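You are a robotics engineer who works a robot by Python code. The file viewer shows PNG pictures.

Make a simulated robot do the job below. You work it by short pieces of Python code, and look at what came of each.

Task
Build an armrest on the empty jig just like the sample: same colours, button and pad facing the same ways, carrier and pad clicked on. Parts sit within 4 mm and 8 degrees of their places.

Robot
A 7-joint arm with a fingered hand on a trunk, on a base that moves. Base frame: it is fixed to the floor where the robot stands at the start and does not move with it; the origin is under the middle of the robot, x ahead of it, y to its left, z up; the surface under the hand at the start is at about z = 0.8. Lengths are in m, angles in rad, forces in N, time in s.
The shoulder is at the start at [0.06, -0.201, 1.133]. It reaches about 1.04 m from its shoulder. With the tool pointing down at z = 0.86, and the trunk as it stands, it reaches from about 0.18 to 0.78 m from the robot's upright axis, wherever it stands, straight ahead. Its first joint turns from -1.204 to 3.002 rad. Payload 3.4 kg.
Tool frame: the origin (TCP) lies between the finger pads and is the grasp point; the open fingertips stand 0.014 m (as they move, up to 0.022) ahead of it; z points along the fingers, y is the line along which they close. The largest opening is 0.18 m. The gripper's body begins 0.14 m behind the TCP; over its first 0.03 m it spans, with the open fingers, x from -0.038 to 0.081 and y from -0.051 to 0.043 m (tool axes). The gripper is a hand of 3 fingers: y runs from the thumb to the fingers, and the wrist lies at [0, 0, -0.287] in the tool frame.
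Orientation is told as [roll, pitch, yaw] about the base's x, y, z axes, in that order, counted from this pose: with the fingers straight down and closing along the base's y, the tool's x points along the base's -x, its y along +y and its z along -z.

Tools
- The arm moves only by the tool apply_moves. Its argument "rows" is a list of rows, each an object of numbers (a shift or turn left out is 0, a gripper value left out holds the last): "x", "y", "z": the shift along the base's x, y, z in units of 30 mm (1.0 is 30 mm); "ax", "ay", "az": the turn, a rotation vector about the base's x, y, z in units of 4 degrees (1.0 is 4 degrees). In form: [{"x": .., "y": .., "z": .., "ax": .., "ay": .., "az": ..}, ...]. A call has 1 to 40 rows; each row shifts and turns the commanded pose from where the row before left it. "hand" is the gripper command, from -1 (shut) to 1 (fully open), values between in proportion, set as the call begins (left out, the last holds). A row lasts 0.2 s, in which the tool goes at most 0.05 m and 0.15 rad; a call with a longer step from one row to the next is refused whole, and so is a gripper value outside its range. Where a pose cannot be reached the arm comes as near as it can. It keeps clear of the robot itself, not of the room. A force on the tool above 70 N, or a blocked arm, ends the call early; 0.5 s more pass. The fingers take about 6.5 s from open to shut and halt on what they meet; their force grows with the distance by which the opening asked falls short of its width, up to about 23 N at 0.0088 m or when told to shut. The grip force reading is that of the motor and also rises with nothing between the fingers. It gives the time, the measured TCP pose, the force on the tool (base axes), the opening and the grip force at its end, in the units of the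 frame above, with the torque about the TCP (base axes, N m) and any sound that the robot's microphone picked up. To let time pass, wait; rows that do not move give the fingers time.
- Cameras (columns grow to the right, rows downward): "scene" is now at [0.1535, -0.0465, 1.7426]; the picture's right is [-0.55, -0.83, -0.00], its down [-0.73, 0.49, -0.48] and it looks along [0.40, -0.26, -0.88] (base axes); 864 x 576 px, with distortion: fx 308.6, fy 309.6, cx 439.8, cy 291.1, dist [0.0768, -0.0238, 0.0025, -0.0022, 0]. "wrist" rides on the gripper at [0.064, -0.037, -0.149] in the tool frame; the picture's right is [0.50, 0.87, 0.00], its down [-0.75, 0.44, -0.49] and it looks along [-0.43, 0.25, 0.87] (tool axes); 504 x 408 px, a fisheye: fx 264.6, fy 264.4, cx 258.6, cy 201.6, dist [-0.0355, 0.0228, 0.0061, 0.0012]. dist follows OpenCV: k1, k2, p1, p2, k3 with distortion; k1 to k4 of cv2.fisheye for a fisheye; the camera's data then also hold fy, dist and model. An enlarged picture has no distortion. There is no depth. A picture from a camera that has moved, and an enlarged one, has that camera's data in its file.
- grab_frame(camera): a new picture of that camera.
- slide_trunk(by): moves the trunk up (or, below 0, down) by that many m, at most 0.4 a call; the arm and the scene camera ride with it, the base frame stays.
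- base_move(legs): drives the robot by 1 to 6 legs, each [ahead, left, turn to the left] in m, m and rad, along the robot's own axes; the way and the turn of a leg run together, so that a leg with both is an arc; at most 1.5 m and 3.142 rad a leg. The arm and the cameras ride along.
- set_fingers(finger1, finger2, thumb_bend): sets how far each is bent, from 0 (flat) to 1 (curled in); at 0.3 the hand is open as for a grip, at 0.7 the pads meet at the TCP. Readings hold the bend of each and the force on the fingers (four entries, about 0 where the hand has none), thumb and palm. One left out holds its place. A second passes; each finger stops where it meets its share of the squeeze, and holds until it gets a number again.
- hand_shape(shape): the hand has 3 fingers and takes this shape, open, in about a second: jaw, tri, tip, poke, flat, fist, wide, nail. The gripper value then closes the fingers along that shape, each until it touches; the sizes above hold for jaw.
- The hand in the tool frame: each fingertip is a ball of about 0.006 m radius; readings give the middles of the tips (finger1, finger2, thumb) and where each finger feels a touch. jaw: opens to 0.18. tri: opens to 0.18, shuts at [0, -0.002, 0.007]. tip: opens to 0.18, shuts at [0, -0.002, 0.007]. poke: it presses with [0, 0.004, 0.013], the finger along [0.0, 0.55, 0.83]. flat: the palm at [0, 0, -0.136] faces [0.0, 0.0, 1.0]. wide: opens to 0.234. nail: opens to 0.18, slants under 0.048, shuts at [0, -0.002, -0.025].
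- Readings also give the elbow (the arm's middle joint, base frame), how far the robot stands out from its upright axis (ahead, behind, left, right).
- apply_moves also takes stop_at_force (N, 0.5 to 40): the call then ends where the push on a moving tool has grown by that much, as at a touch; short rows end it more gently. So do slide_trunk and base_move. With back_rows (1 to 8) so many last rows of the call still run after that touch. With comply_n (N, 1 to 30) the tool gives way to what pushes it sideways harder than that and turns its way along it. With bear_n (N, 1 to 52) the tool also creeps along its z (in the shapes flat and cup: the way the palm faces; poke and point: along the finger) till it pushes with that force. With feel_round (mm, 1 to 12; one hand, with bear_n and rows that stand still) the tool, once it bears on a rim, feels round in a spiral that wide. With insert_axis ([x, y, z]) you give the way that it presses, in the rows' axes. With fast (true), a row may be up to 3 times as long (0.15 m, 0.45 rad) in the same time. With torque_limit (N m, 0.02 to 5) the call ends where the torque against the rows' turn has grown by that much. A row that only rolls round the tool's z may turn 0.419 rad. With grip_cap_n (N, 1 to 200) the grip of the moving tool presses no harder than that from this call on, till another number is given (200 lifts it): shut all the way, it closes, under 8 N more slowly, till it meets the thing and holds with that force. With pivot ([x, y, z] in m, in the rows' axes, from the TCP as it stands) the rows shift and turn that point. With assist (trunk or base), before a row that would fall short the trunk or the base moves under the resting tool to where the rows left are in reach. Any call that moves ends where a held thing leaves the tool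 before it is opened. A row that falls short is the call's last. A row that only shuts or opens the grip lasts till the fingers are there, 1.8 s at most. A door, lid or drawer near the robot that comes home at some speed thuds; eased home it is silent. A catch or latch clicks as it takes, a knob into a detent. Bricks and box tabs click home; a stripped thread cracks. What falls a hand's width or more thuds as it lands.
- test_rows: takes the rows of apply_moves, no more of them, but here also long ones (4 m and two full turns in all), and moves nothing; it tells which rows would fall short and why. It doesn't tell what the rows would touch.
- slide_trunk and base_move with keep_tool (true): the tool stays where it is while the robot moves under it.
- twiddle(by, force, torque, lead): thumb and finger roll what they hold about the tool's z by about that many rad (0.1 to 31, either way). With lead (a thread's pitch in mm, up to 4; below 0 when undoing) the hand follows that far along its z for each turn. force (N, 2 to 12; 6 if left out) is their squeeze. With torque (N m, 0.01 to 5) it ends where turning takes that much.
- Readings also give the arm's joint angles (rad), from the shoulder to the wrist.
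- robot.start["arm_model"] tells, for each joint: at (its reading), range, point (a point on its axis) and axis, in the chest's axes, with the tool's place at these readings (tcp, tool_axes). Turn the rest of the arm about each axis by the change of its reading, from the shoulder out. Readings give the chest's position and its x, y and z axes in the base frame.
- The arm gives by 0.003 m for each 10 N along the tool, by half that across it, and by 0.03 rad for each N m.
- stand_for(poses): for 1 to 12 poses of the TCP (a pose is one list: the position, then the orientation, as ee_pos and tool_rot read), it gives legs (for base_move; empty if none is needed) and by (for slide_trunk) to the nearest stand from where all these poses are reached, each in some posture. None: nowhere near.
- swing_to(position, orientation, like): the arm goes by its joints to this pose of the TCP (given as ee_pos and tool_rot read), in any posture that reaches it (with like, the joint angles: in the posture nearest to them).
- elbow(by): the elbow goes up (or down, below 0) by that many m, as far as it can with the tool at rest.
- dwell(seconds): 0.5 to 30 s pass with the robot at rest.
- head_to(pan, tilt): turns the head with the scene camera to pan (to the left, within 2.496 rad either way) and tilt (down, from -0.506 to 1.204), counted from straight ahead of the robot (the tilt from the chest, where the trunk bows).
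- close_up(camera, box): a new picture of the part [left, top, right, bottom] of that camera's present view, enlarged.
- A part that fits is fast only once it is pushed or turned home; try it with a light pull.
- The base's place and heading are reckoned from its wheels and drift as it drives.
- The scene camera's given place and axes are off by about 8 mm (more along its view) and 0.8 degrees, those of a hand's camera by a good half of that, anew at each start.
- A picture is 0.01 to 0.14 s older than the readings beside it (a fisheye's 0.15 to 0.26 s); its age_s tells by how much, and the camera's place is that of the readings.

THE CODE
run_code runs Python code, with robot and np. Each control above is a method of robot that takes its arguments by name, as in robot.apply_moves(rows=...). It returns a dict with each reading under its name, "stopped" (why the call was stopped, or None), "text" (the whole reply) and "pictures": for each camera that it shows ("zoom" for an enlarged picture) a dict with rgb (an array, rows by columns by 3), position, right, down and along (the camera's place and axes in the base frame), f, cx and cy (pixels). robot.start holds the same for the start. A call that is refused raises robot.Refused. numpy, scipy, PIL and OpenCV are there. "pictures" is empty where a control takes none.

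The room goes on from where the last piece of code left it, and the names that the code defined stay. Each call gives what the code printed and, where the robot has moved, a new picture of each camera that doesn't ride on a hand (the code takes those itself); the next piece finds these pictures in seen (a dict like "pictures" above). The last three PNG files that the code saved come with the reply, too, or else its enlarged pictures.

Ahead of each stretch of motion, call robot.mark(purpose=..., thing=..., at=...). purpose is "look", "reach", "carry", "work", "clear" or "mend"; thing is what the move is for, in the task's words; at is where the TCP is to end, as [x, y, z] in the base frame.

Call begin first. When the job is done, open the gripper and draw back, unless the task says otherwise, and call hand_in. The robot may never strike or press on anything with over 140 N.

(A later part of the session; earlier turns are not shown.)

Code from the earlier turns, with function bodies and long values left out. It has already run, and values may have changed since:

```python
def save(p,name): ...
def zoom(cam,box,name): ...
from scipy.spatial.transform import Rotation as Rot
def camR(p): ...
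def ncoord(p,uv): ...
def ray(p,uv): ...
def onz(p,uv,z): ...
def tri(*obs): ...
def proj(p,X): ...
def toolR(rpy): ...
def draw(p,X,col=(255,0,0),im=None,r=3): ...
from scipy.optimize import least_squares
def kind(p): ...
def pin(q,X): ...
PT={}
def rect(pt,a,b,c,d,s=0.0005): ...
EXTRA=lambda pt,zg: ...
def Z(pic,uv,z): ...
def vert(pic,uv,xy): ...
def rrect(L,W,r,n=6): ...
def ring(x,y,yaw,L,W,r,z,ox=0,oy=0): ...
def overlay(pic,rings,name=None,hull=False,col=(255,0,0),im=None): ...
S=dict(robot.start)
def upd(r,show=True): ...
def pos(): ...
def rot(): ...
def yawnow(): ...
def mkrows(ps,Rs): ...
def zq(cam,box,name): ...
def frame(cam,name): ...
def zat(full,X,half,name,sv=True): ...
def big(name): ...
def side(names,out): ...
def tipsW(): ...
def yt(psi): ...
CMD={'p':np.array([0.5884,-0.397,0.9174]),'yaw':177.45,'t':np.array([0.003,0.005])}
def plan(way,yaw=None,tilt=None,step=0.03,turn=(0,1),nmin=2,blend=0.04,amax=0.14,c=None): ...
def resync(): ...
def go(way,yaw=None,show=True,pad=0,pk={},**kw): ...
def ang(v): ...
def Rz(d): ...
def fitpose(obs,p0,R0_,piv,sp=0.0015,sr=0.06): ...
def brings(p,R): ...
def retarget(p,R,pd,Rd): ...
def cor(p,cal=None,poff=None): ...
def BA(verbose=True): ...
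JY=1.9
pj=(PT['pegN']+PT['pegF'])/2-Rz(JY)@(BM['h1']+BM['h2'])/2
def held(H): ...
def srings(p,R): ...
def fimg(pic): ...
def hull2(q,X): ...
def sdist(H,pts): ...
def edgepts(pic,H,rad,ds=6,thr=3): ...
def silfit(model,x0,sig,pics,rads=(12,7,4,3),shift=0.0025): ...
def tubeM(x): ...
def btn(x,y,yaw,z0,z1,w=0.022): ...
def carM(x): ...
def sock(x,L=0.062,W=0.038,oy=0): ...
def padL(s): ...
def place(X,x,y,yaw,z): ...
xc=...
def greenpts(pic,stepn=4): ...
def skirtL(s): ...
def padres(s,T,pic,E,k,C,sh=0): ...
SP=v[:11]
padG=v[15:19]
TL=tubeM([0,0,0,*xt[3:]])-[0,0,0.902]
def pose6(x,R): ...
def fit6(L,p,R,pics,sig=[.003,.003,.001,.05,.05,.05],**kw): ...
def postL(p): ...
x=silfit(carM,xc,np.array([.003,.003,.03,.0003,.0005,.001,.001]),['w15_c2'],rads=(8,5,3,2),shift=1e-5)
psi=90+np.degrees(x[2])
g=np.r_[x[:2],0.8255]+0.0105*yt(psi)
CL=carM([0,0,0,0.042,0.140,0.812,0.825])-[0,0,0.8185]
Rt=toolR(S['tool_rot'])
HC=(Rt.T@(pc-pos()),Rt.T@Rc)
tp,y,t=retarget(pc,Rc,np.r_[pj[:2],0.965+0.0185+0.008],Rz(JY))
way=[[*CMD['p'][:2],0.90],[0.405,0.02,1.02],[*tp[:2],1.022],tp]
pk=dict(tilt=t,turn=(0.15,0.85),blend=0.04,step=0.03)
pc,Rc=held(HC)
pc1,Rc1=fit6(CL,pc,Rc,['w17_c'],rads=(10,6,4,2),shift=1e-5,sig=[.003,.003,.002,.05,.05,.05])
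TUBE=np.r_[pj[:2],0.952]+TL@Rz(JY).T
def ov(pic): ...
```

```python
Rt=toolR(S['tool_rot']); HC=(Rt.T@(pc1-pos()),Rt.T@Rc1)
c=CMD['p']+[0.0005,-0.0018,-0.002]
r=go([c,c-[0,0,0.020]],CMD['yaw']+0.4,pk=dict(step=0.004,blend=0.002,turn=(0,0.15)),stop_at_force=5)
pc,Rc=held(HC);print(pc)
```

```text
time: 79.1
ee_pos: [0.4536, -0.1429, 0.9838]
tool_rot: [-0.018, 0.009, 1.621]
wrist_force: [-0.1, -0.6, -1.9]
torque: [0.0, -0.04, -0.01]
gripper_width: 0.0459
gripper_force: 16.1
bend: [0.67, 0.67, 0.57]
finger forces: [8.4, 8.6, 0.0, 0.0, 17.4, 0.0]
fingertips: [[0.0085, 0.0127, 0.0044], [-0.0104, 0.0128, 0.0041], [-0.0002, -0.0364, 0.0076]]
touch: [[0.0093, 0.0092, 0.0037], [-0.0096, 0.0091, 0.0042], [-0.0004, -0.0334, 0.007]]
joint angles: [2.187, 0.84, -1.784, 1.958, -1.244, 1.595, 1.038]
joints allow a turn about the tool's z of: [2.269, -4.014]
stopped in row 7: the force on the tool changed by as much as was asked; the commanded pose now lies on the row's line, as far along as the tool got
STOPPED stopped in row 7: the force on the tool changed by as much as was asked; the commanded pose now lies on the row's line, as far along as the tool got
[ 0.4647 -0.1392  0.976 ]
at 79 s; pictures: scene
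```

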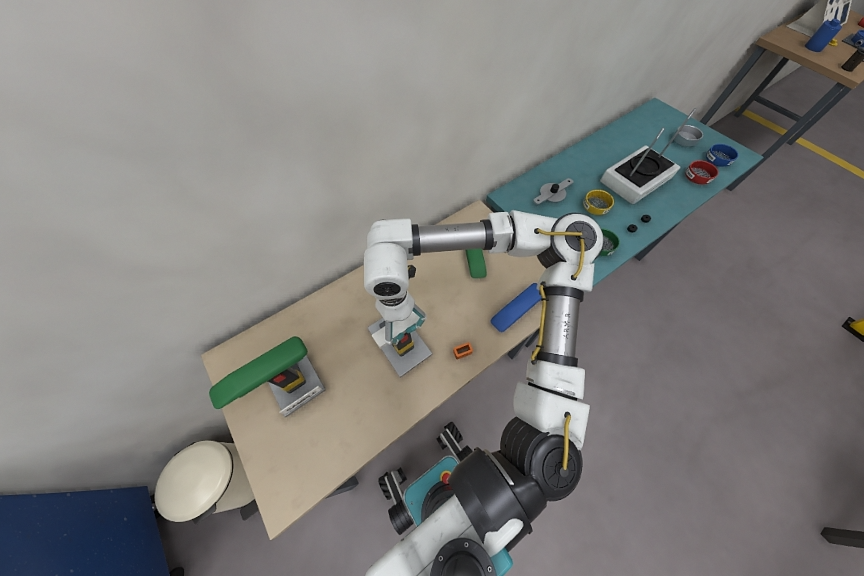

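```python
robot.mark(purpose='work',thing='press the carrier on till it clicks',at=[0.4536,-0.142,0.979])
r=go([CMD['p']+[0,0.0007,-0.013]],pk=dict(step=0.002),stop_at_force=24,pad=2)
pc,Rc=held(HC);print(pc)
frame('wrist','w18');zat('w18',pc,120,'w18_c',0);frame('scene','s18');zat('s18',[*pj[:2],0.95],30,'s18_c',0)
pc1,Rc1=fit6(CL,pc,Rc,['w18_c'],rads=(10,6,4,2),shift=1e-5,sig=[.003,.003,.004,.05,.05,.05])
side([ov('w18_c'),ov('s18_c')[:504]],'a')
```

```text
time: 81.4
ee_pos: [0.4539, -0.1426, 0.9772]
tool_rot: [-0.025, 0.011, 1.619]
wrist_force: [-0.3, -2.1, 9.1]
mean force: [-0.2, -1.71, 9.23]
torque: [-0.02, -0.12, -0.08]
gripper_width: 0.0461
gripper_force: 15.9
bend: [0.68, 0.68, 0.56]
finger forces: [9.6, 9.5, 0.0, 0.1, 18.7, 0.0]
fingertips: [[0.0072, 0.0143, 0.0032], [-0.0074, 0.0143, 0.0022], [-0.0004, -0.0358, 0.0069]]
touch: [[0.0075, 0.0097, 0.004], [-0.0078, 0.0099, 0.004], [0.0001, -0.0319, 0.0059]]
joint angles: [2.173, 0.838, -1.785, 1.965, -1.262, 1.581, 1.047]
joints allow a turn about the tool's z of: [2.094, -4.014]
heard: snap
[ 0.465  -0.1389  0.9695]
fit [ 0.4644 -0.1374  0.9712 -0.0075  0.0057  0.012 ] shifts mrad [-0.  0.]
[ 0.4644 -0.1374  0.9712] [-0.4846  0.1085  3.0002]
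at 81 s; pictures: scene, a.png
```

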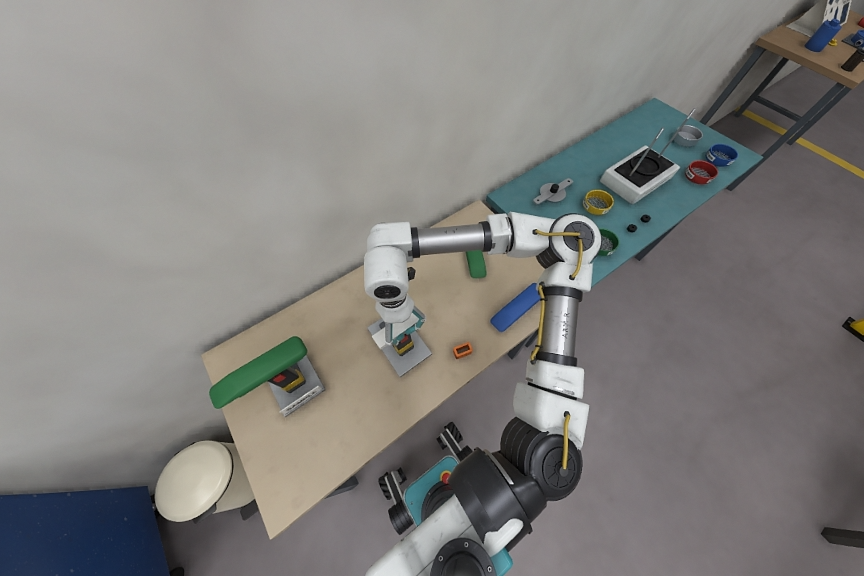

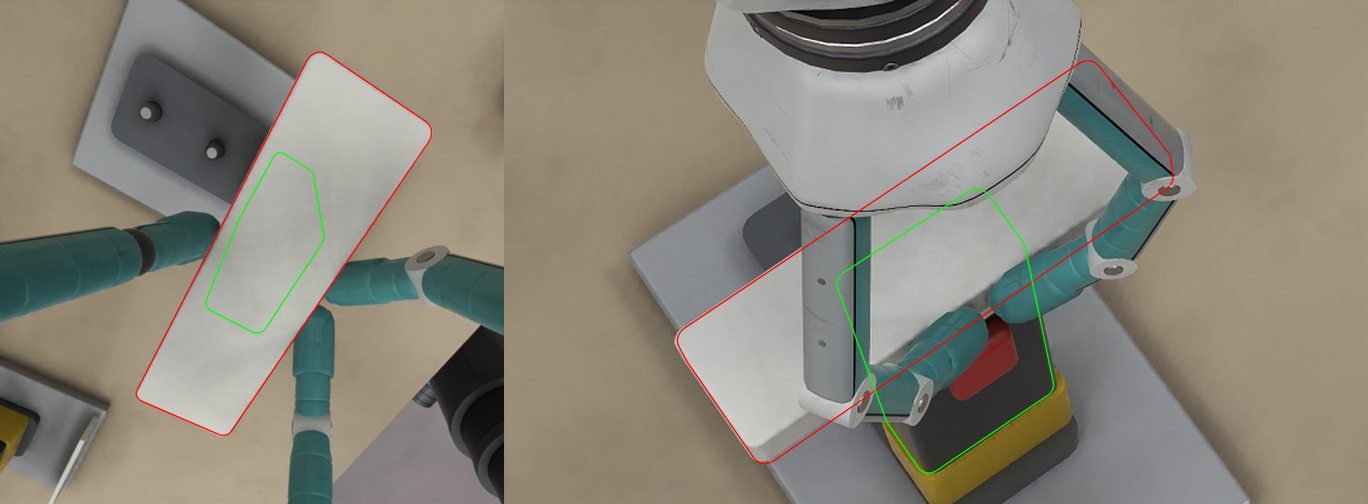

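```python
robot.mark(purpose='work',thing='light pull on the carrier',at=[0.4539,-0.1425,0.983])
r=go([CMD['p']+[0,0,0.012]],pk=dict(step=0.004),pad=4)
pc,Rc=held(HC)
frame('wrist','w19');zat('w19',pc,120,'w19_c',0);frame('scene','s19');zat('s19',[*pj[:2],0.87],16,'s19_c',0)
pc1,Rc1=fit6(CL,pc,Rc,['w19_c'],rads=(10,6,4,2),shift=1e-5,sig=[.003,.003,.004,.05,.05,.05])
side([ov('w19_c'),ov('s19_c')[:504]],'a')
```

```text
time: 83.5
ee_pos: [0.4546, -0.1407, 0.9842]
tool_rot: [-0.018, 0.01, 1.619]
wrist_force: [0.5, 0.3, -1.6]
mean force: [0.61, 0.03, -1.39]
torque: [0.02, -0.05, 0.0]
gripper_width: 0.0461
gripper_force: 16.1
bend: [0.68, 0.67, 0.56]
finger forces: [9.8, 10.3, 0.0, 0.0, 20.4, 0.0]
fingertips: [[0.0083, 0.0125, 0.0024], [-0.008, 0.0134, 0.0032], [0.0004, -0.0362, 0.0076]]
touch: [[0.0085, 0.009, 0.0053], [-0.0086, 0.0093, 0.0048], [0.0002, -0.0333, 0.0076]]
joint angles: [2.182, 0.836, -1.777, 1.955, -1.248, 1.597, 1.04]
joints allow a turn about the tool's z of: [2.269, -4.014]
fit [ 0.4663 -0.1362  0.9776 -0.0036  0.0027  0.0127] shifts mrad [-0.  0.]
[ 0.4663 -0.1362  0.9776] [-0.2151  0.3276  3.0309]
at 84 s; pictures: scene, a.png
```

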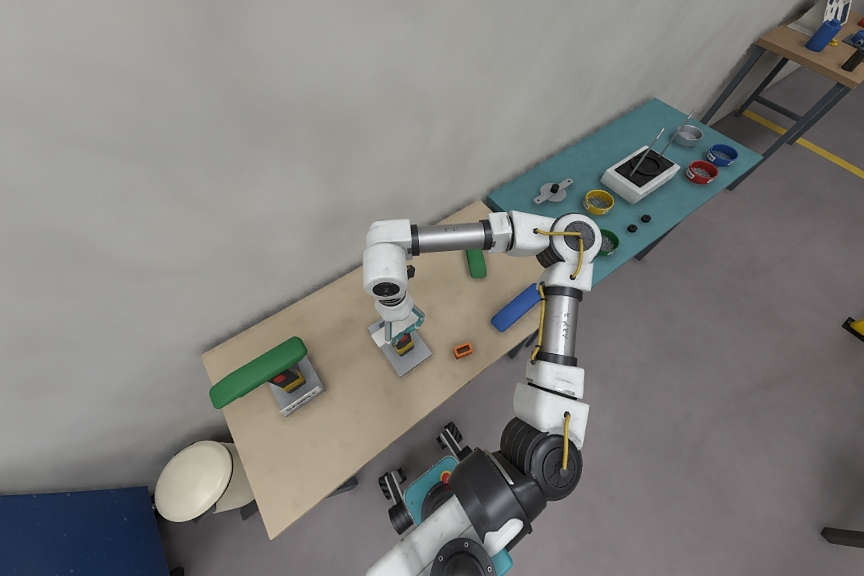

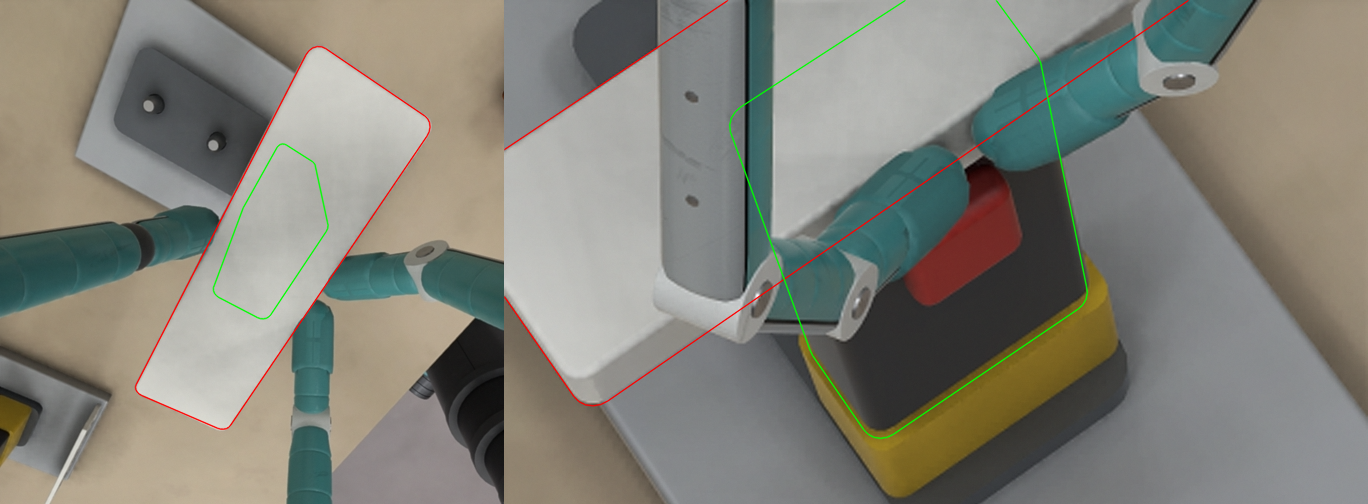

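```python
psi=np.degrees(padG[2]); nose=np.array([np.cos(padG[2]),np.sin(padG[2]),0]); g=np.r_[padG[:2],0.818]+0.0135*yt(psi)+0.003*nose
robot.mark(purpose='carry',thing='carrier and tube back down on the sleeve',at=[0.454,-0.1415,0.978])
r=go([CMD['p']+[-0.0007,0,-0.0075]],CMD['yaw']-0.6,pk=dict(step=0.004),show=False);print(S['ee_pos'],S['wrist_force'])
way=[[*CMD['p'][:2],1.022],[0.50,-0.26,1.022],[*g[:2],0.92],[*g[:2],0.86]];pk=dict(tilt=(0,0),turn=(0.12,0.85),blend=0.04,step=0.034)
rows,_=plan(way+[g],psi,**pk);tr=robot.test_rows(rows=rows)['text'];print(len(rows),tr,g)
assert tr.startswith('every row')
robot.mark(purpose='clear',thing='white carrier',at=[0.454,-0.1415,1.02])
upd(robot.apply_moves(rows=[{}],hand=-0.12),False);print(S['gripper_width'],S['wrist_force'],S['fingertips'])
assert S['gripper_width']>0.07
robot.mark(purpose='reach',thing='green pad',at=list(map(float,g)))
r=go(way,psi,pk=pk,pad=3,hand=0.18)
frame('wrist','w20');big('w20');zat('w20',np.r_[padG[:2],0.82]+0.01*nose,150,'w20_p',0)
frame('scene','s20');zat('s20',[*pj[:2],0.95],28,'s20_c',0)
pcar,Rcar=fit6(CL,np.r_[pj[:2],0.9713],Rz(2.5),['s20_c'],rads=(8,5,3,2),shift=1e-5,sig=[.002,.002,.0003,.01,.01,.03])
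side([overlay('w20_p',[place(padL(SP[:9]),*padG)],hull=True),overlay('s20_c',[pcar+CL@Rcar.T,TUBE],hull=True)[30:534]],'a')
```

```text
[0.4541, -0.1422, 0.9784] [-0.1, -0.6, 3.3]
20 every row is in reach
fingertips at the last pose, as now bent (base frame): [[0.635, -0.571, 0.817], [0.621, -0.564, 0.817], [0.65, -0.524, 0.813]] [ 0.6326 -0.5565  0.818 ]
0.0795 [-0.9, 0.3, 0.2] [[0.0392, 0.0231, 0.0071], [-0.0389, 0.0233, 0.0068], [0.0002, -0.0454, 0.0077]]
time: 92.1
ee_pos: [0.634, -0.5544, 0.861]
tool_rot: [-0.003, 0.002, 2.665]
wrist_force: [-0.6, 0.3, 0.3]
mean force: [0.2, 0.08, -0.27]
torque: [0.03, 0.0, 0.01]
gripper_width: 0.1063
gripper_force: 0.0
bend: [0.46, 0.46, 0.46]
finger forces: [0.1, 0.0, 0.0, 0.0, 0.0, 0.0]
fingertips: [[0.0512, 0.0303, 0.0072], [-0.0509, 0.0297, 0.0068], [0.0, -0.0604, 0.0066]]
joint angles: [1.869, 1.065, -1.819, 0.909, -1.449, 1.531, -1.262]
joints allow a turn about the tool's z of: [4.189, -1.571]
fit [ 0.4652 -0.1371  0.9713 -0.0042  0.0047  0.0066] shifts mrad [ 0. -0.]
[ 0.4652 -0.1371  0.9713] [-0.2286  0.2789  2.8767]
at 92 s; pictures: scene, w20.png, a.png
```

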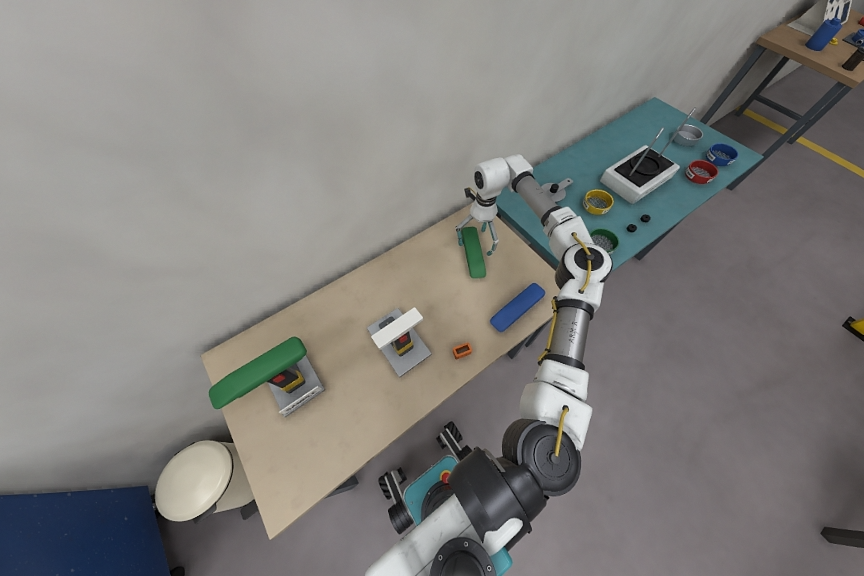

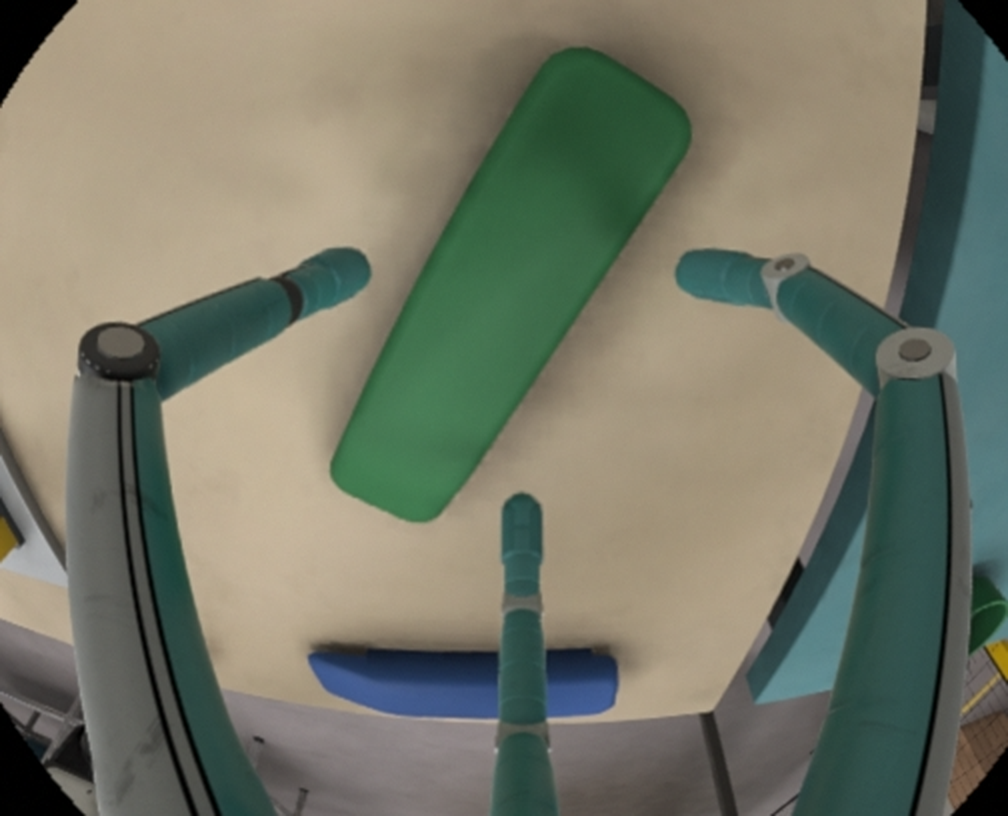

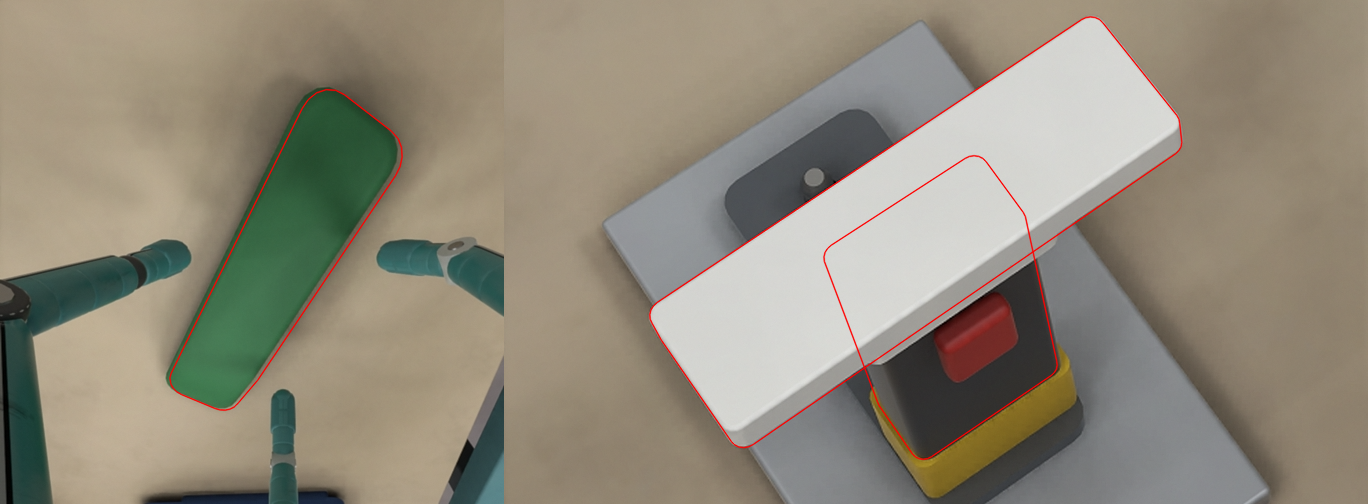

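```python
def fitpad(p,R,pics,sig=[.004,.004,.002,.03,.03,.03],shift=None):
    E={k:greenpts(k,2) for k in pics};C={k:cor(k) for k in pics};n=len(pics)
    v0=np.r_[p,0,0,0,np.zeros(2*n)];sg=np.r_[sig,np.repeat(shift if shift is not None else [1e-5]*n,2)];v=v0.copy()
    for k in (6,2,0.8):
        def res(v):
            q,Q=pose6(v,R); return np.concatenate([(v-v0)/sg]+[padres(SP,lambda X:q+X@Q.T,kk,E[kk],k,C[kk],v[6+2*i:8+2*i]) for i,kk in enumerate(pics)])
        v=least_squares(res,v,x_scale=0.001,max_nfev=30).x
    q,Q=pose6(v,R);print('pad',q,Rot.from_matrix(Q).as_euler('xyz',degrees=True),v[6:]*1000);return q,Q
zat('w20',np.r_[padG[:2],0.82]-0.005*nose,128,'w20_p2',0)
pp,Rp=fitpad(np.r_[padG[:2],0.8],Rz(psi),['w20_p2'],sig=[.004,.004,.002,.002,.002,.03])
psi=ang(Rp[:,0]); g=np.r_[pp[:2],0.818]+0.0135*yt(psi)+0.003*nose;print(g,pos(),CMD)
assert np.linalg.norm(g[:2]-pos()[:2])<0.005
r=go([CMD['p']+(g-pos())],CMD['yaw']+psi-yawnow(),pk=dict(step=0.014),hand=0.1,show=False);print(S['ee_pos'],S['wrist_force'],S['finger forces'])
r=upd(robot.apply_moves(rows=[{}],hand=-1,grip_cap_n=16))
frame('wrist','w21');zat('w21',pp+[0,0,.02],158,'w21_p',0);frame('scene','s21');zat('s21',pp+[0,0,.02]+0.015*nose,34,'s21_p',0)
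pp,Rp=fitpad(pp,Rp,['w21_p'])
def ovp(pic,p,R): return overlay(pic,[p+padL(SP[:9])@R.T,p+skirtL(SP)@R.T],hull=True)
side([ovp('w21_p',pp,Rp),ovp('s21_p',pp,Rp)[30:534]],'a')
```

```text
pad [ 0.6426 -0.5436  0.7987] [ -0.0006  -0.0059 152.6234] [-0. -0.]
[ 0.6337 -0.5542  0.818 ] [ 0.634  -0.5544  0.861 ] {'p': array([ 0.6326, -0.5565,  0.86  ]), 'yaw': np.float64(152.7000575324181), 't': array([0., 0.])}
[0.6342, -0.5541, 0.8197] [-0.7, 0.0, 1.2] [0.1, 0.0, 0.1, 0.1, 0.1, 0.1]
time: 95.9
ee_pos: [0.6343, -0.5542, 0.8195]
tool_rot: [-0.003, 0.002, 2.665]
wrist_force: [0.5, -0.2, -0.7]
mean force: [0.11, 0.15, 0.14]
torque: [0.03, -0.02, -0.01]
gripper_width: 0.0627
gripper_force: 16.2
bend: [0.61, 0.62, 0.52]
finger forces: [8.6, 9.9, 0.1, 0.1, 18.7, 0.0]
fingertips: [[0.0206, 0.0194, 0.0045], [-0.0168, 0.02, 0.0052], [0.0003, -0.0452, 0.0077]]
touch: [[0.0202, 0.0166, 0.0047], [-0.0174, 0.016, 0.0052], [0.0003, -0.0424, 0.0068]]
joint angles: [1.791, 1.063, -1.815, 0.906, -1.436, 1.457, -1.264]
joints allow a turn about the tool's z of: [4.189, -1.571]
pad [ 0.6443 -0.5444  0.798 ] [ -0.2382  -0.1177 153.066 ] [-0. -0.]
at 96 s; pictures: scene, a.png
```

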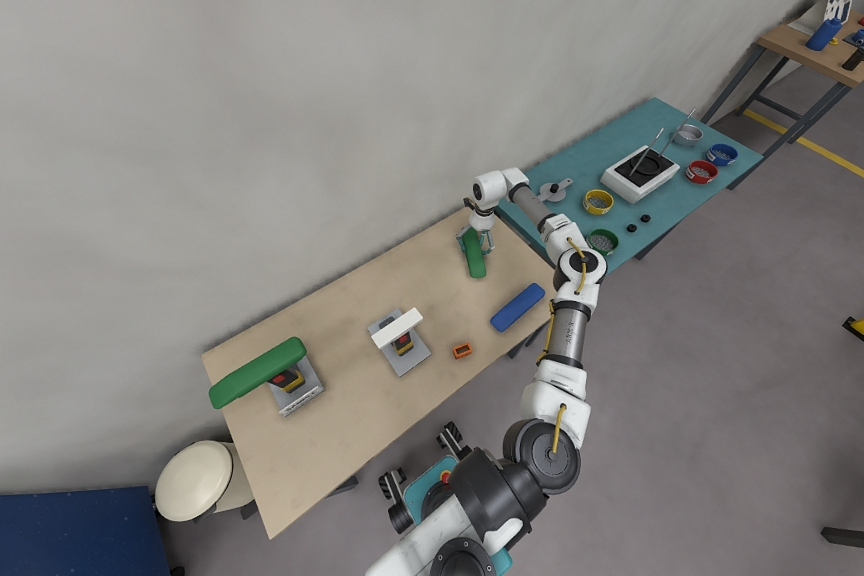

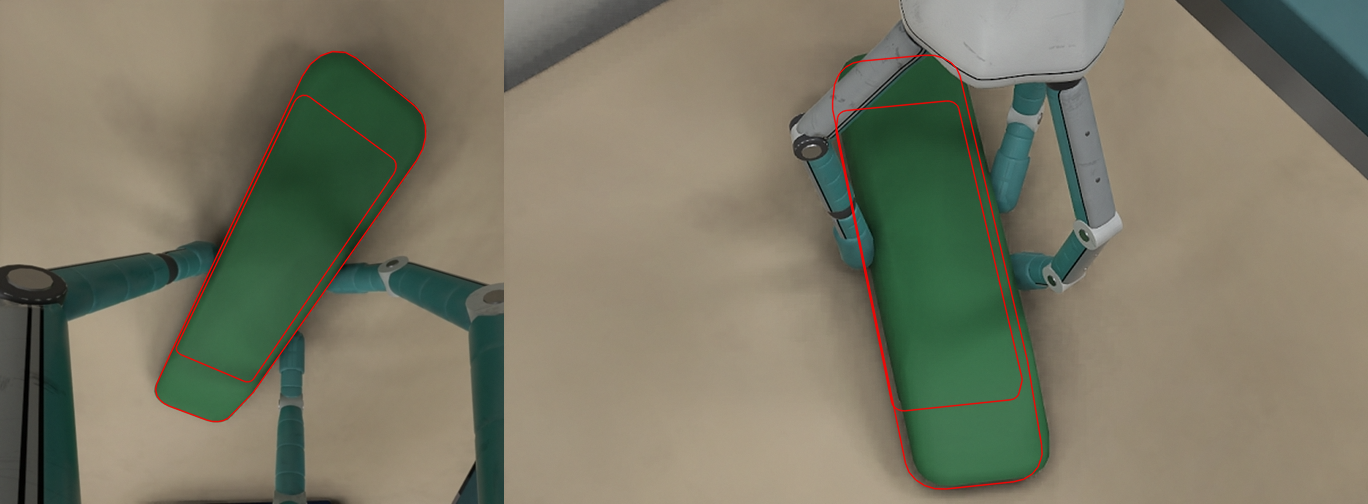

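```python
Rt=toolR(S['tool_rot']); HP=(Rt.T@(pp-pos()),Rt.T@Rp)
tp,y,t=retarget(pp,Rp,np.r_[pcar[:2],0.978+0.009],Rz(92.9)); print(tp,y,t)
way=[[*CMD['p'][:2],0.90],[0.575,-0.41,1.035],[*tp[:2],1.035],tp];pk=dict(tilt=t,turn=(0.12,0.8),blend=0.04,step=0.03)
robot.mark(purpose='carry',thing='green pad onto the carrier',at=[float(tp[0]),float(tp[1]),0.992])
r=go(way,y,pk=pk,pad=3)
pp,Rp=held(HP);frame('wrist','w22');big('w22');zat('w22',pp+[0,0,.02],158,'w22_p',0);zat('w22',[0.52,-0.136,0.84],60,'w22_foot',0);zat('w22',[0.35,-0.281,0.82],34,'w22_o',0)
frame('scene','s22');zat('s22',[*pj[:2]+[0,0.012],0.98],36,'s22_p',0)
pp1,Rp1=fitpad(pp,Rp,['w22_p'],sig=[.004,.004,.002,.05,.05,.05])
pp2,Rp2=fitpad(pp1,Rp1,['s22_p'],sig=[.004,.004,.0003,.005,.005,.03])
side([ovp('w22_p',pp1,Rp1),draw(cor('w22_foot'),[PT['pegN'],PT['pegF']]),draw(cor('w22_o'),[PT[k] for k in ['oA','oB','oC','oD']])],'a')
side([overlay('s22_p',[pcar+CL@Rcar.T,TUBE],hull=True,col=(0,255,255),im=ovp('s22_p',pp2,Rp2))],'b')
```

```text
[ 0.4499 -0.1354  1.0061] 92.46467886830654 [0.0041 0.0021]
time: 101.2
ee_pos: [0.4504, -0.133, 1.0095]
tool_rot: [0.002, 0.006, 1.614]
wrist_force: [0.9, 0.8, -1.2]
mean force: [-0.34, -0.12, -1.22]
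torque: [0.0, 0.03, -0.01]
gripper_width: 0.0642
gripper_force: 15.9
bend: [0.62, 0.62, 0.51]
finger forces: [11.1, 12.4, 0.0, 0.0, 23.5, 0.0]
fingertips: [[0.0207, 0.016, 0.0052], [-0.0185, 0.0171, 0.0049], [0.0003, -0.0482, 0.0066]]
touch: [[0.0205, 0.0127, 0.0051], [-0.019, 0.0122, 0.0042], [-0.0004, -0.0449, 0.0075]]
joint angles: [2.203, 0.808, -1.747, 1.92, -1.192, 1.642, 1.049]
joints allow a turn about the tool's z of: [2.269, -4.014]
pad [ 0.4655 -0.1399  0.9871] [-0.1232 -0.3649 92.8865] [-0. -0.]
pad [ 0.4672 -0.1383  0.9875] [-0.2799 -0.2224 93.1485] [ 0.     -0.0002]
at 101 s; pictures: scene, w22.png, a.png, b.png
```

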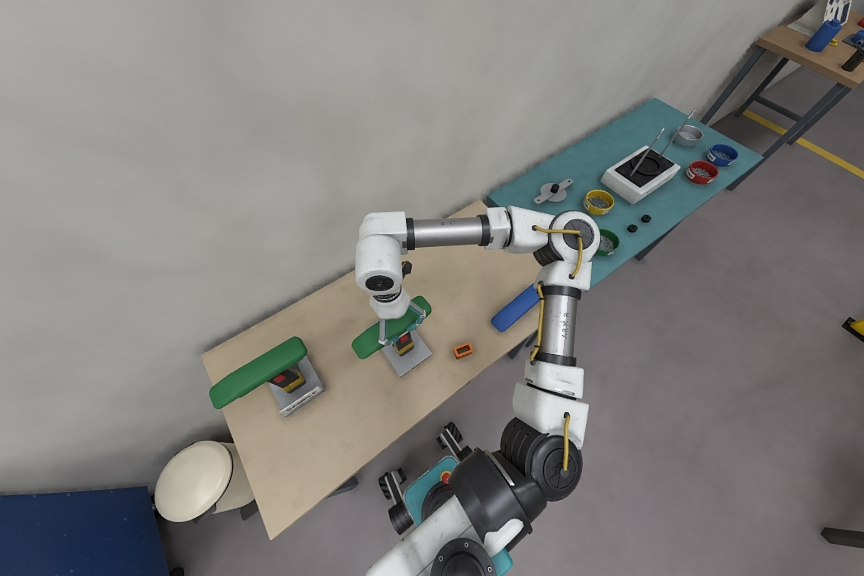

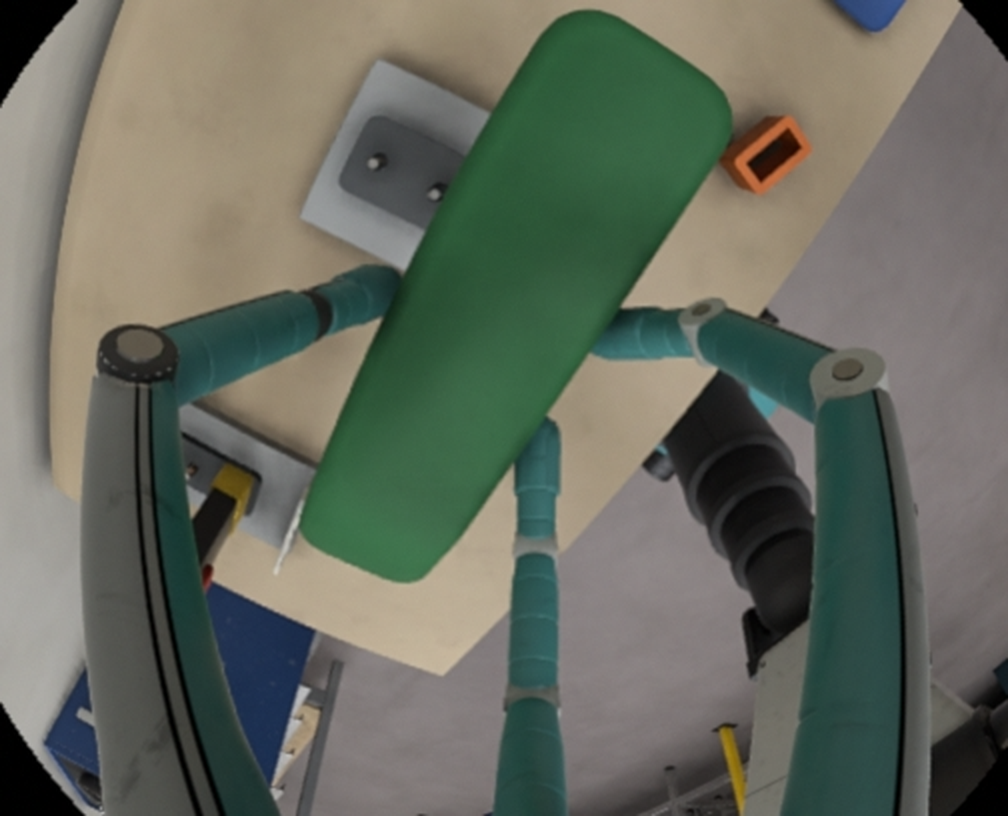

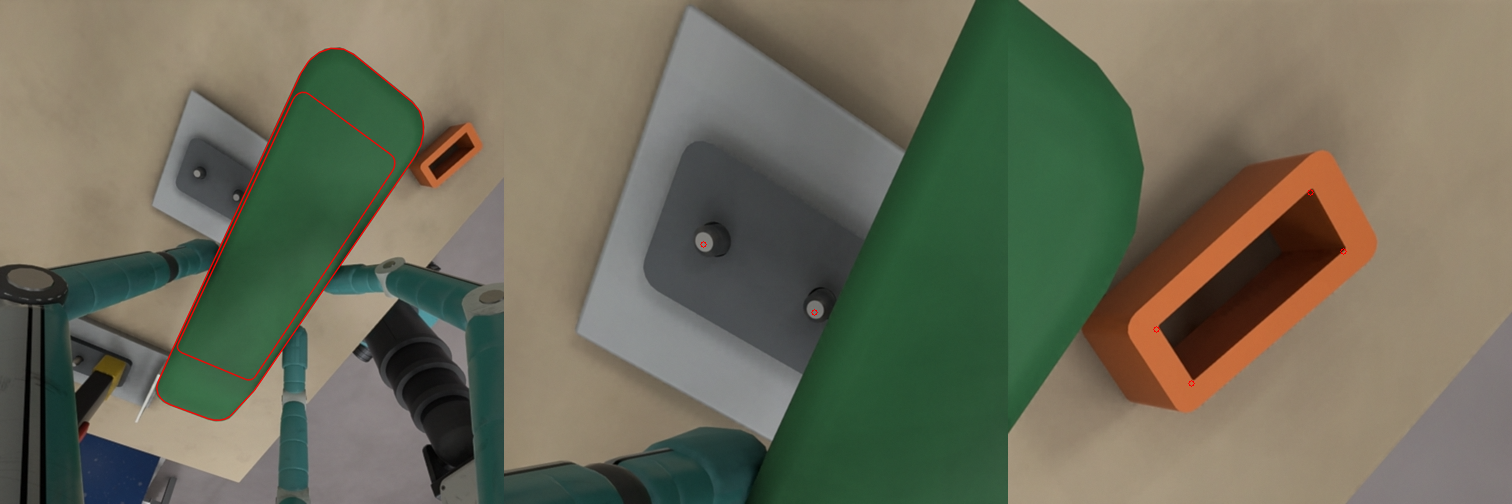

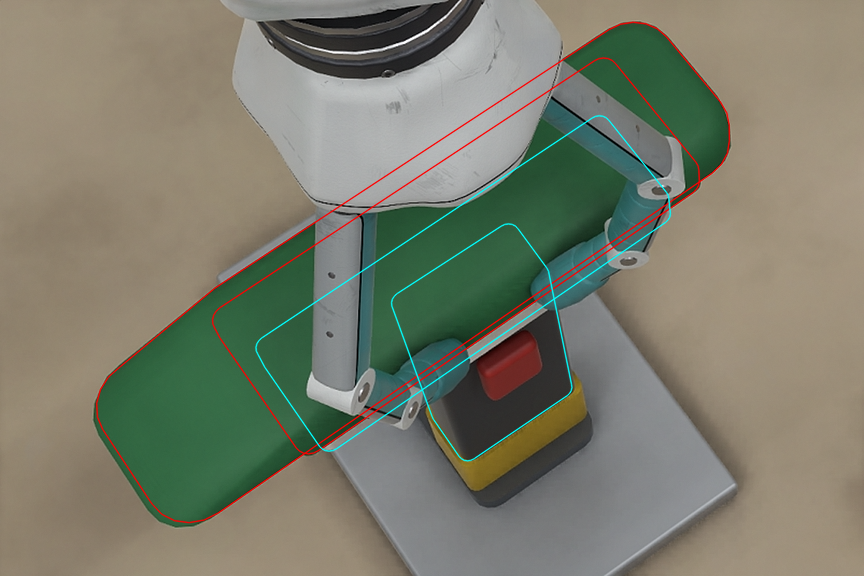

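```python
Rt=toolR(S['tool_rot']); HP=(Rt.T@(pp1-pos()),Rt.T@Rp1)
c=CMD['p']+[-0.0007,0.0023,-0.004]
r=go([c,c-[0,0,0.016]],pk=dict(step=0.004,blend=0.002),stop_at_force=5)
pp,Rp=held(HP);print(pp)
frame('wrist','w23');zat('w23',pp+[0,0,.02],158,'w23_p',0);frame('scene','s23');zat('s23',[*pj[:2]+[0,0.012],0.98],36,'s23_p',0)
pp1,Rp1=fitpad(pp,Rp,['w23_p'],sig=[.004,.004,.002,.05,.05,.05]);pp2,Rp2=fitpad(pp1,Rp1,['s23_p'],sig=[.004,.004,.0003,.005,.005,.03])
side([overlay('s23_p',[TUBE],hull=True,col=(0,255,255))],'b')
```

```text
time: 103.0
ee_pos: [0.4499, -0.1322, 0.9918]
tool_rot: [0.004, 0.006, 1.614]
wrist_force: [-1.3, 0.8, 3.2]
torque: [-0.08, 0.05, -0.03]
gripper_width: 0.0644
gripper_force: 16.0
bend: [0.62, 0.62, 0.51]
finger forces: [11.7, 12.6, 0.0, 0.0, 23.5, 0.0]
fingertips: [[0.0207, 0.016, 0.0052], [-0.0185, 0.0171, 0.0049], [0.0003, -0.0482, 0.0066]]
touch: [[0.0199, 0.0133, 0.0046], [-0.0196, 0.0118, 0.0052], [0.0003, -0.0441, 0.0076]]
joint angles: [2.176, 0.81, -1.756, 1.939, -1.218, 1.618, 1.061]
joints allow a turn about the tool's z of: [2.269, -4.014]
[ 0.465  -0.1391  0.9694]
pad [ 0.4643 -0.1367  0.9693] [ 0.2049  0.2692 92.8034] [-0.  0.]
pad [ 0.4665 -0.1372  0.9697] [ 0.0106  0.3789 93.1686] [ 0.     -0.0002]
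at 103 s; pictures: scene, b.png
```

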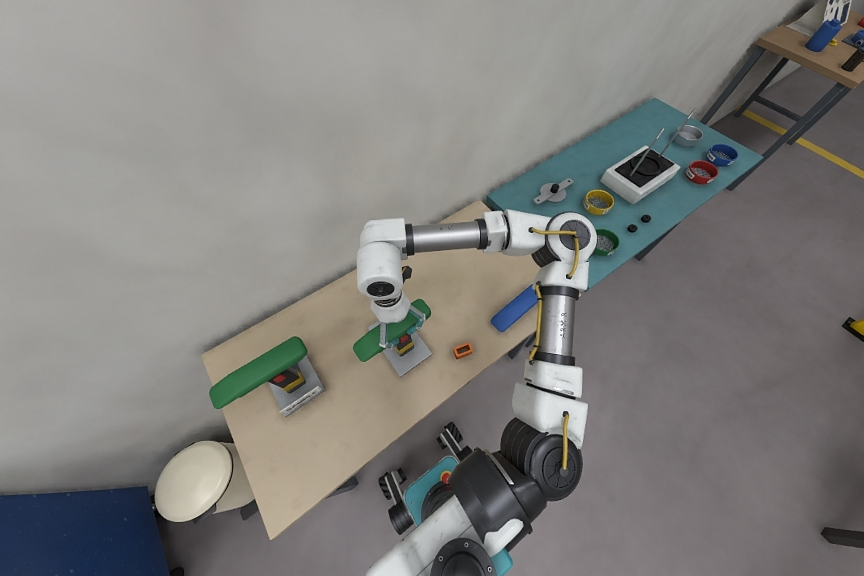

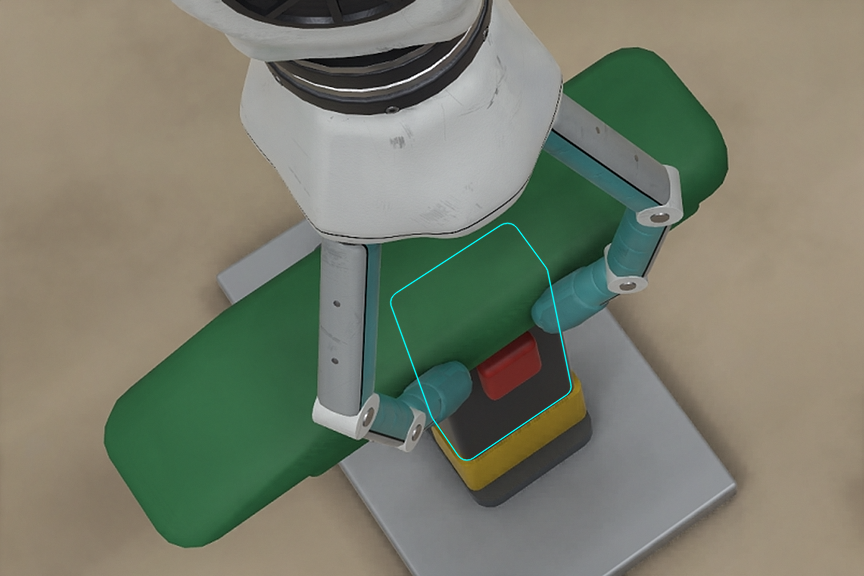

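```python
robot.mark(purpose='work',thing='press the pad on till it clicks',at=[0.45,-0.132,0.988])
r=go([CMD['p']+[-0.0003,0,-0.009]],pk=dict(step=0.002),stop_at_force=22,pad=2)
pp,Rp=held(HP);print(pp)
frame('wrist','w24');zat('w24',pp+[0,0,.02],158,'w24_p',0);frame('scene','s24');zat('s24',[*pj[:2]+[0,0.012],0.98],36,'s24_p',0)
pp1,Rp1=fitpad(pp,Rp,['w24_p'],sig=[.004,.004,.002,.05,.05,.05]);pp2,Rp2=fitpad(pp1,Rp1,['s24_p'],sig=[.004,.004,.0003,.005,.005,.03])
side([overlay('s24_p',[TUBE],hull=True,col=(0,255,255))],'b')
```

```text
time: 105.0
ee_pos: [0.4486, -0.1312, 0.9879]
tool_rot: [-0.005, 0.003, 1.614]
wrist_force: [-2.2, -1.1, 16.3]
mean force: [-1.92, -0.61, 15.88]
torque: [0.02, -0.17, -0.02]
gripper_width: 0.0646
gripper_force: 16.1
bend: [0.62, 0.62, 0.51]
finger forces: [12.3, 13.5, 0.0, 0.0, 23.8, 0.0]
fingertips: [[0.0207, 0.016, 0.0052], [-0.0185, 0.0171, 0.0049], [0.0003, -0.0482, 0.0066]]
touch: [[0.0204, 0.013, 0.0057], [-0.0192, 0.0134, 0.0053], [0.0001, -0.0453, 0.007]]
joint angles: [2.169, 0.815, -1.756, 1.946, -1.232, 1.607, 1.063]
joints allow a turn about the tool's z of: [2.269, -4.014]
heard: snap
[ 0.4639 -0.138   0.9656]
pad [ 0.4637 -0.1379  0.9688] [-0.3267 -0.1919 92.7762] [-0.  0.]
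pad [ 0.4664 -0.137   0.9691] [-0.4698 -0.0226 93.0839] [ 0.     -0.0002]
at 105 s; pictures: scene, b.png
```

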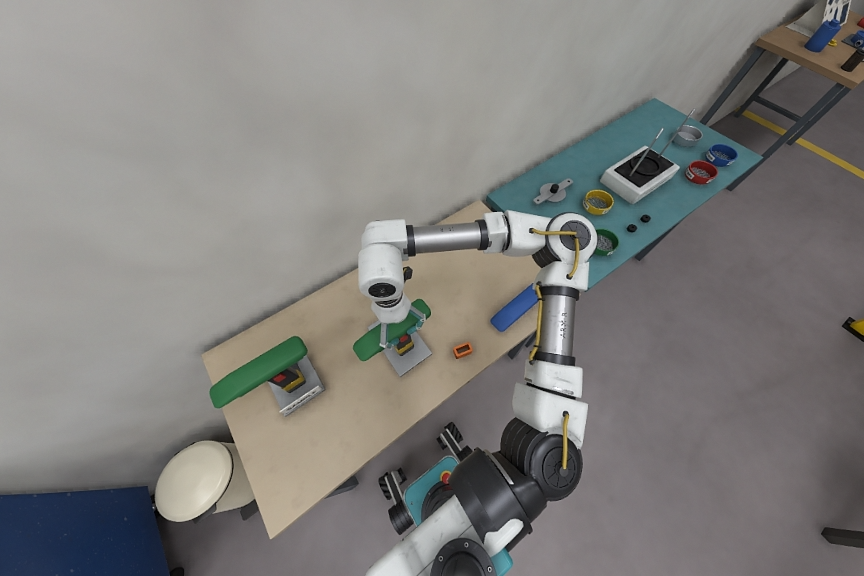

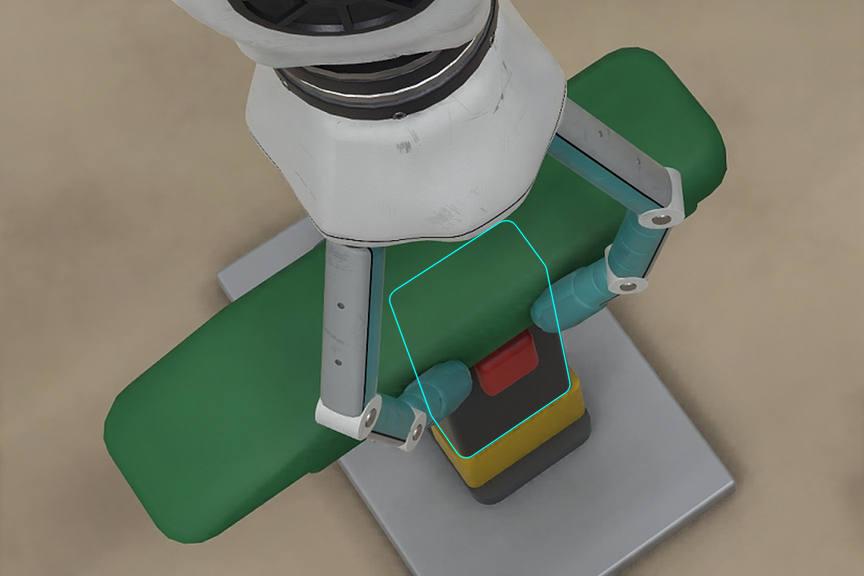

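```python
robot.mark(purpose='work',thing='light pull on the pad',at=[0.45,-0.132,0.995])
r=go([CMD['p']+[0,0,0.0145]],pk=dict(step=0.004),pad=4)
pp,Rp=held(HP);print(pp)
frame('wrist','w25');zat('w25',pp+[0,0,.02],158,'w25_p',0);frame('scene','s25');zat('s25',[*pj[:2],0.87],16,'s25_p',0)
pp1,Rp1=fitpad(pp,Rp,['w25_p'],sig=[.004,.004,.003,.05,.05,.05])
side([overlay('s25_p',[TUBE],hull=True,col=(0,255,255))],'b')
```

```text
time: 107.1
ee_pos: [0.4508, -0.1322, 0.9948]
tool_rot: [0.002, 0.007, 1.613]
wrist_force: [-0.7, 0.3, -2.9]
mean force: [-0.01, -0.14, -2.83]
torque: [0.01, 0.04, 0.04]
gripper_width: 0.0647
gripper_force: 16.3
bend: [0.62, 0.62, 0.51]
finger forces: [10.9, 12.2, 0.0, 0.1, 23.2, 0.1]
fingertips: [[0.0207, 0.016, 0.0052], [-0.0186, 0.0158, 0.0051], [0.0003, -0.0482, 0.0066]]
touch: [[0.0204, 0.0113, 0.0048], [-0.0193, 0.0134, 0.0048], [0.0, -0.0445, 0.0073]]
joint angles: [2.176, 0.812, -1.747, 1.937, -1.216, 1.625, 1.059]
joints allow a turn about the tool's z of: [2.269, -4.014]
[ 0.4659 -0.1391  0.9724]
pad [ 0.4655 -0.1389  0.9725] [-0.2898 -0.3022 92.6759] [-0.  0.]
at 107 s; pictures: scene, b.png
```

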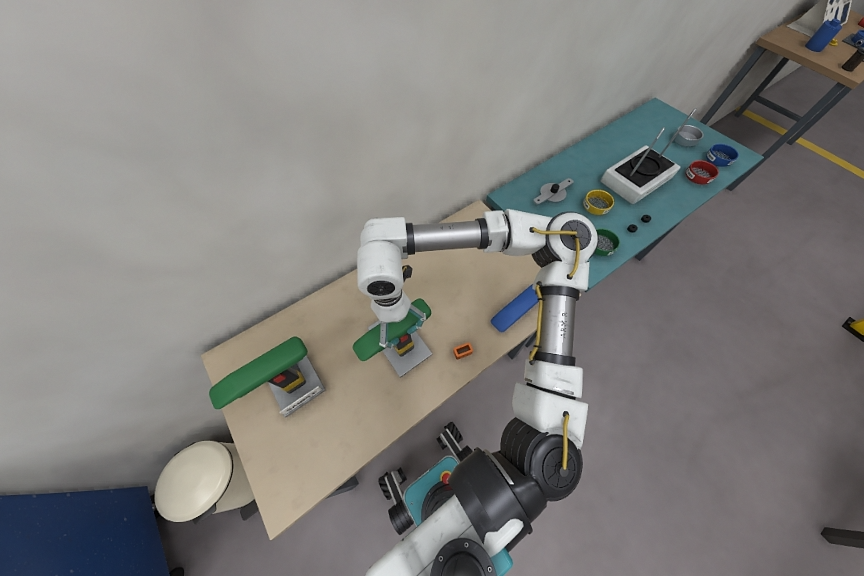

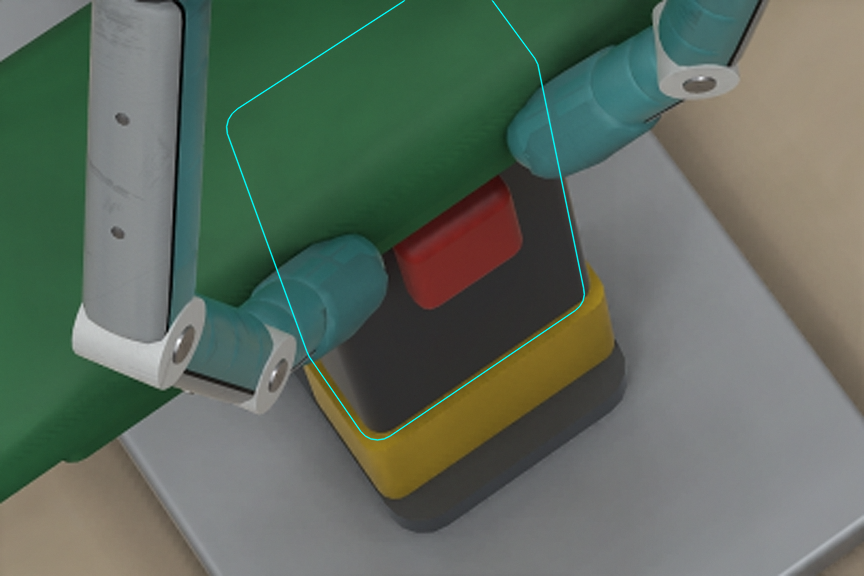

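```python
robot.mark(purpose='carry',thing='armrest top back down on the sleeve',at=[0.45,-0.132,0.991])
r=go([CMD['p']+[0,0,-0.0045]],CMD['yaw']-0.5,pk=dict(step=0.004),show=False);print(S['ee_pos'],S['wrist_force'])
end=[0.42,-0.29,1.08]
robot.mark(purpose='clear',thing='finished armrest',at=end)
upd(robot.apply_moves(rows=[{}],hand=0.15),False);print(S['gripper_width'],S['wrist_force'],S['finger forces'])
assert S['gripper_width']>0.095
r=go([[*CMD['p'][:2],1.065],end],pk=dict(step=0.028,blend=0.03),hand=0.6,pad=1)
frame('scene','s26');zat('s26',[*pj[:2]+[0,0.012],0.95],42,'s26_p');zat('s26',[0.5,0.03,0.93],85,'s26_both')
frame('wrist','w26');big('w26')
```

```text
[0.4511, -0.1335, 0.9907] [0.6, 0.5, -0.6]
0.1047 [-0.6, -0.2, 0.1] [0.0, 0.1, 0.1, 0.0, 0.1, 0.0]
time: 113.0
ee_pos: [0.4203, -0.2897, 1.0826]
tool_rot: [0.004, 0.003, 1.606]
wrist_force: [-0.5, 0.6, -0.6]
torque: [0.03, -0.03, -0.01]
gripper_width: 0.1459
gripper_force: 0.1
bend: [0.38, 0.38, 0.37]
finger forces: [0.1, 0.1, 0.0, 0.0, 0.0, 0.1]
fingertips: [[0.0687, 0.039, 0.0064], [-0.0674, 0.0394, 0.0083], [0.0005, -0.0788, 0.008]]
joint angles: [2.328, 1.155, -1.682, 1.89, -1.18, 1.929, 0.756]
joints allow a turn about the tool's z of: [2.269, -3.665]
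at 113 s; pictures: scene, s26_p.png, s26_both.png, w26.png
```

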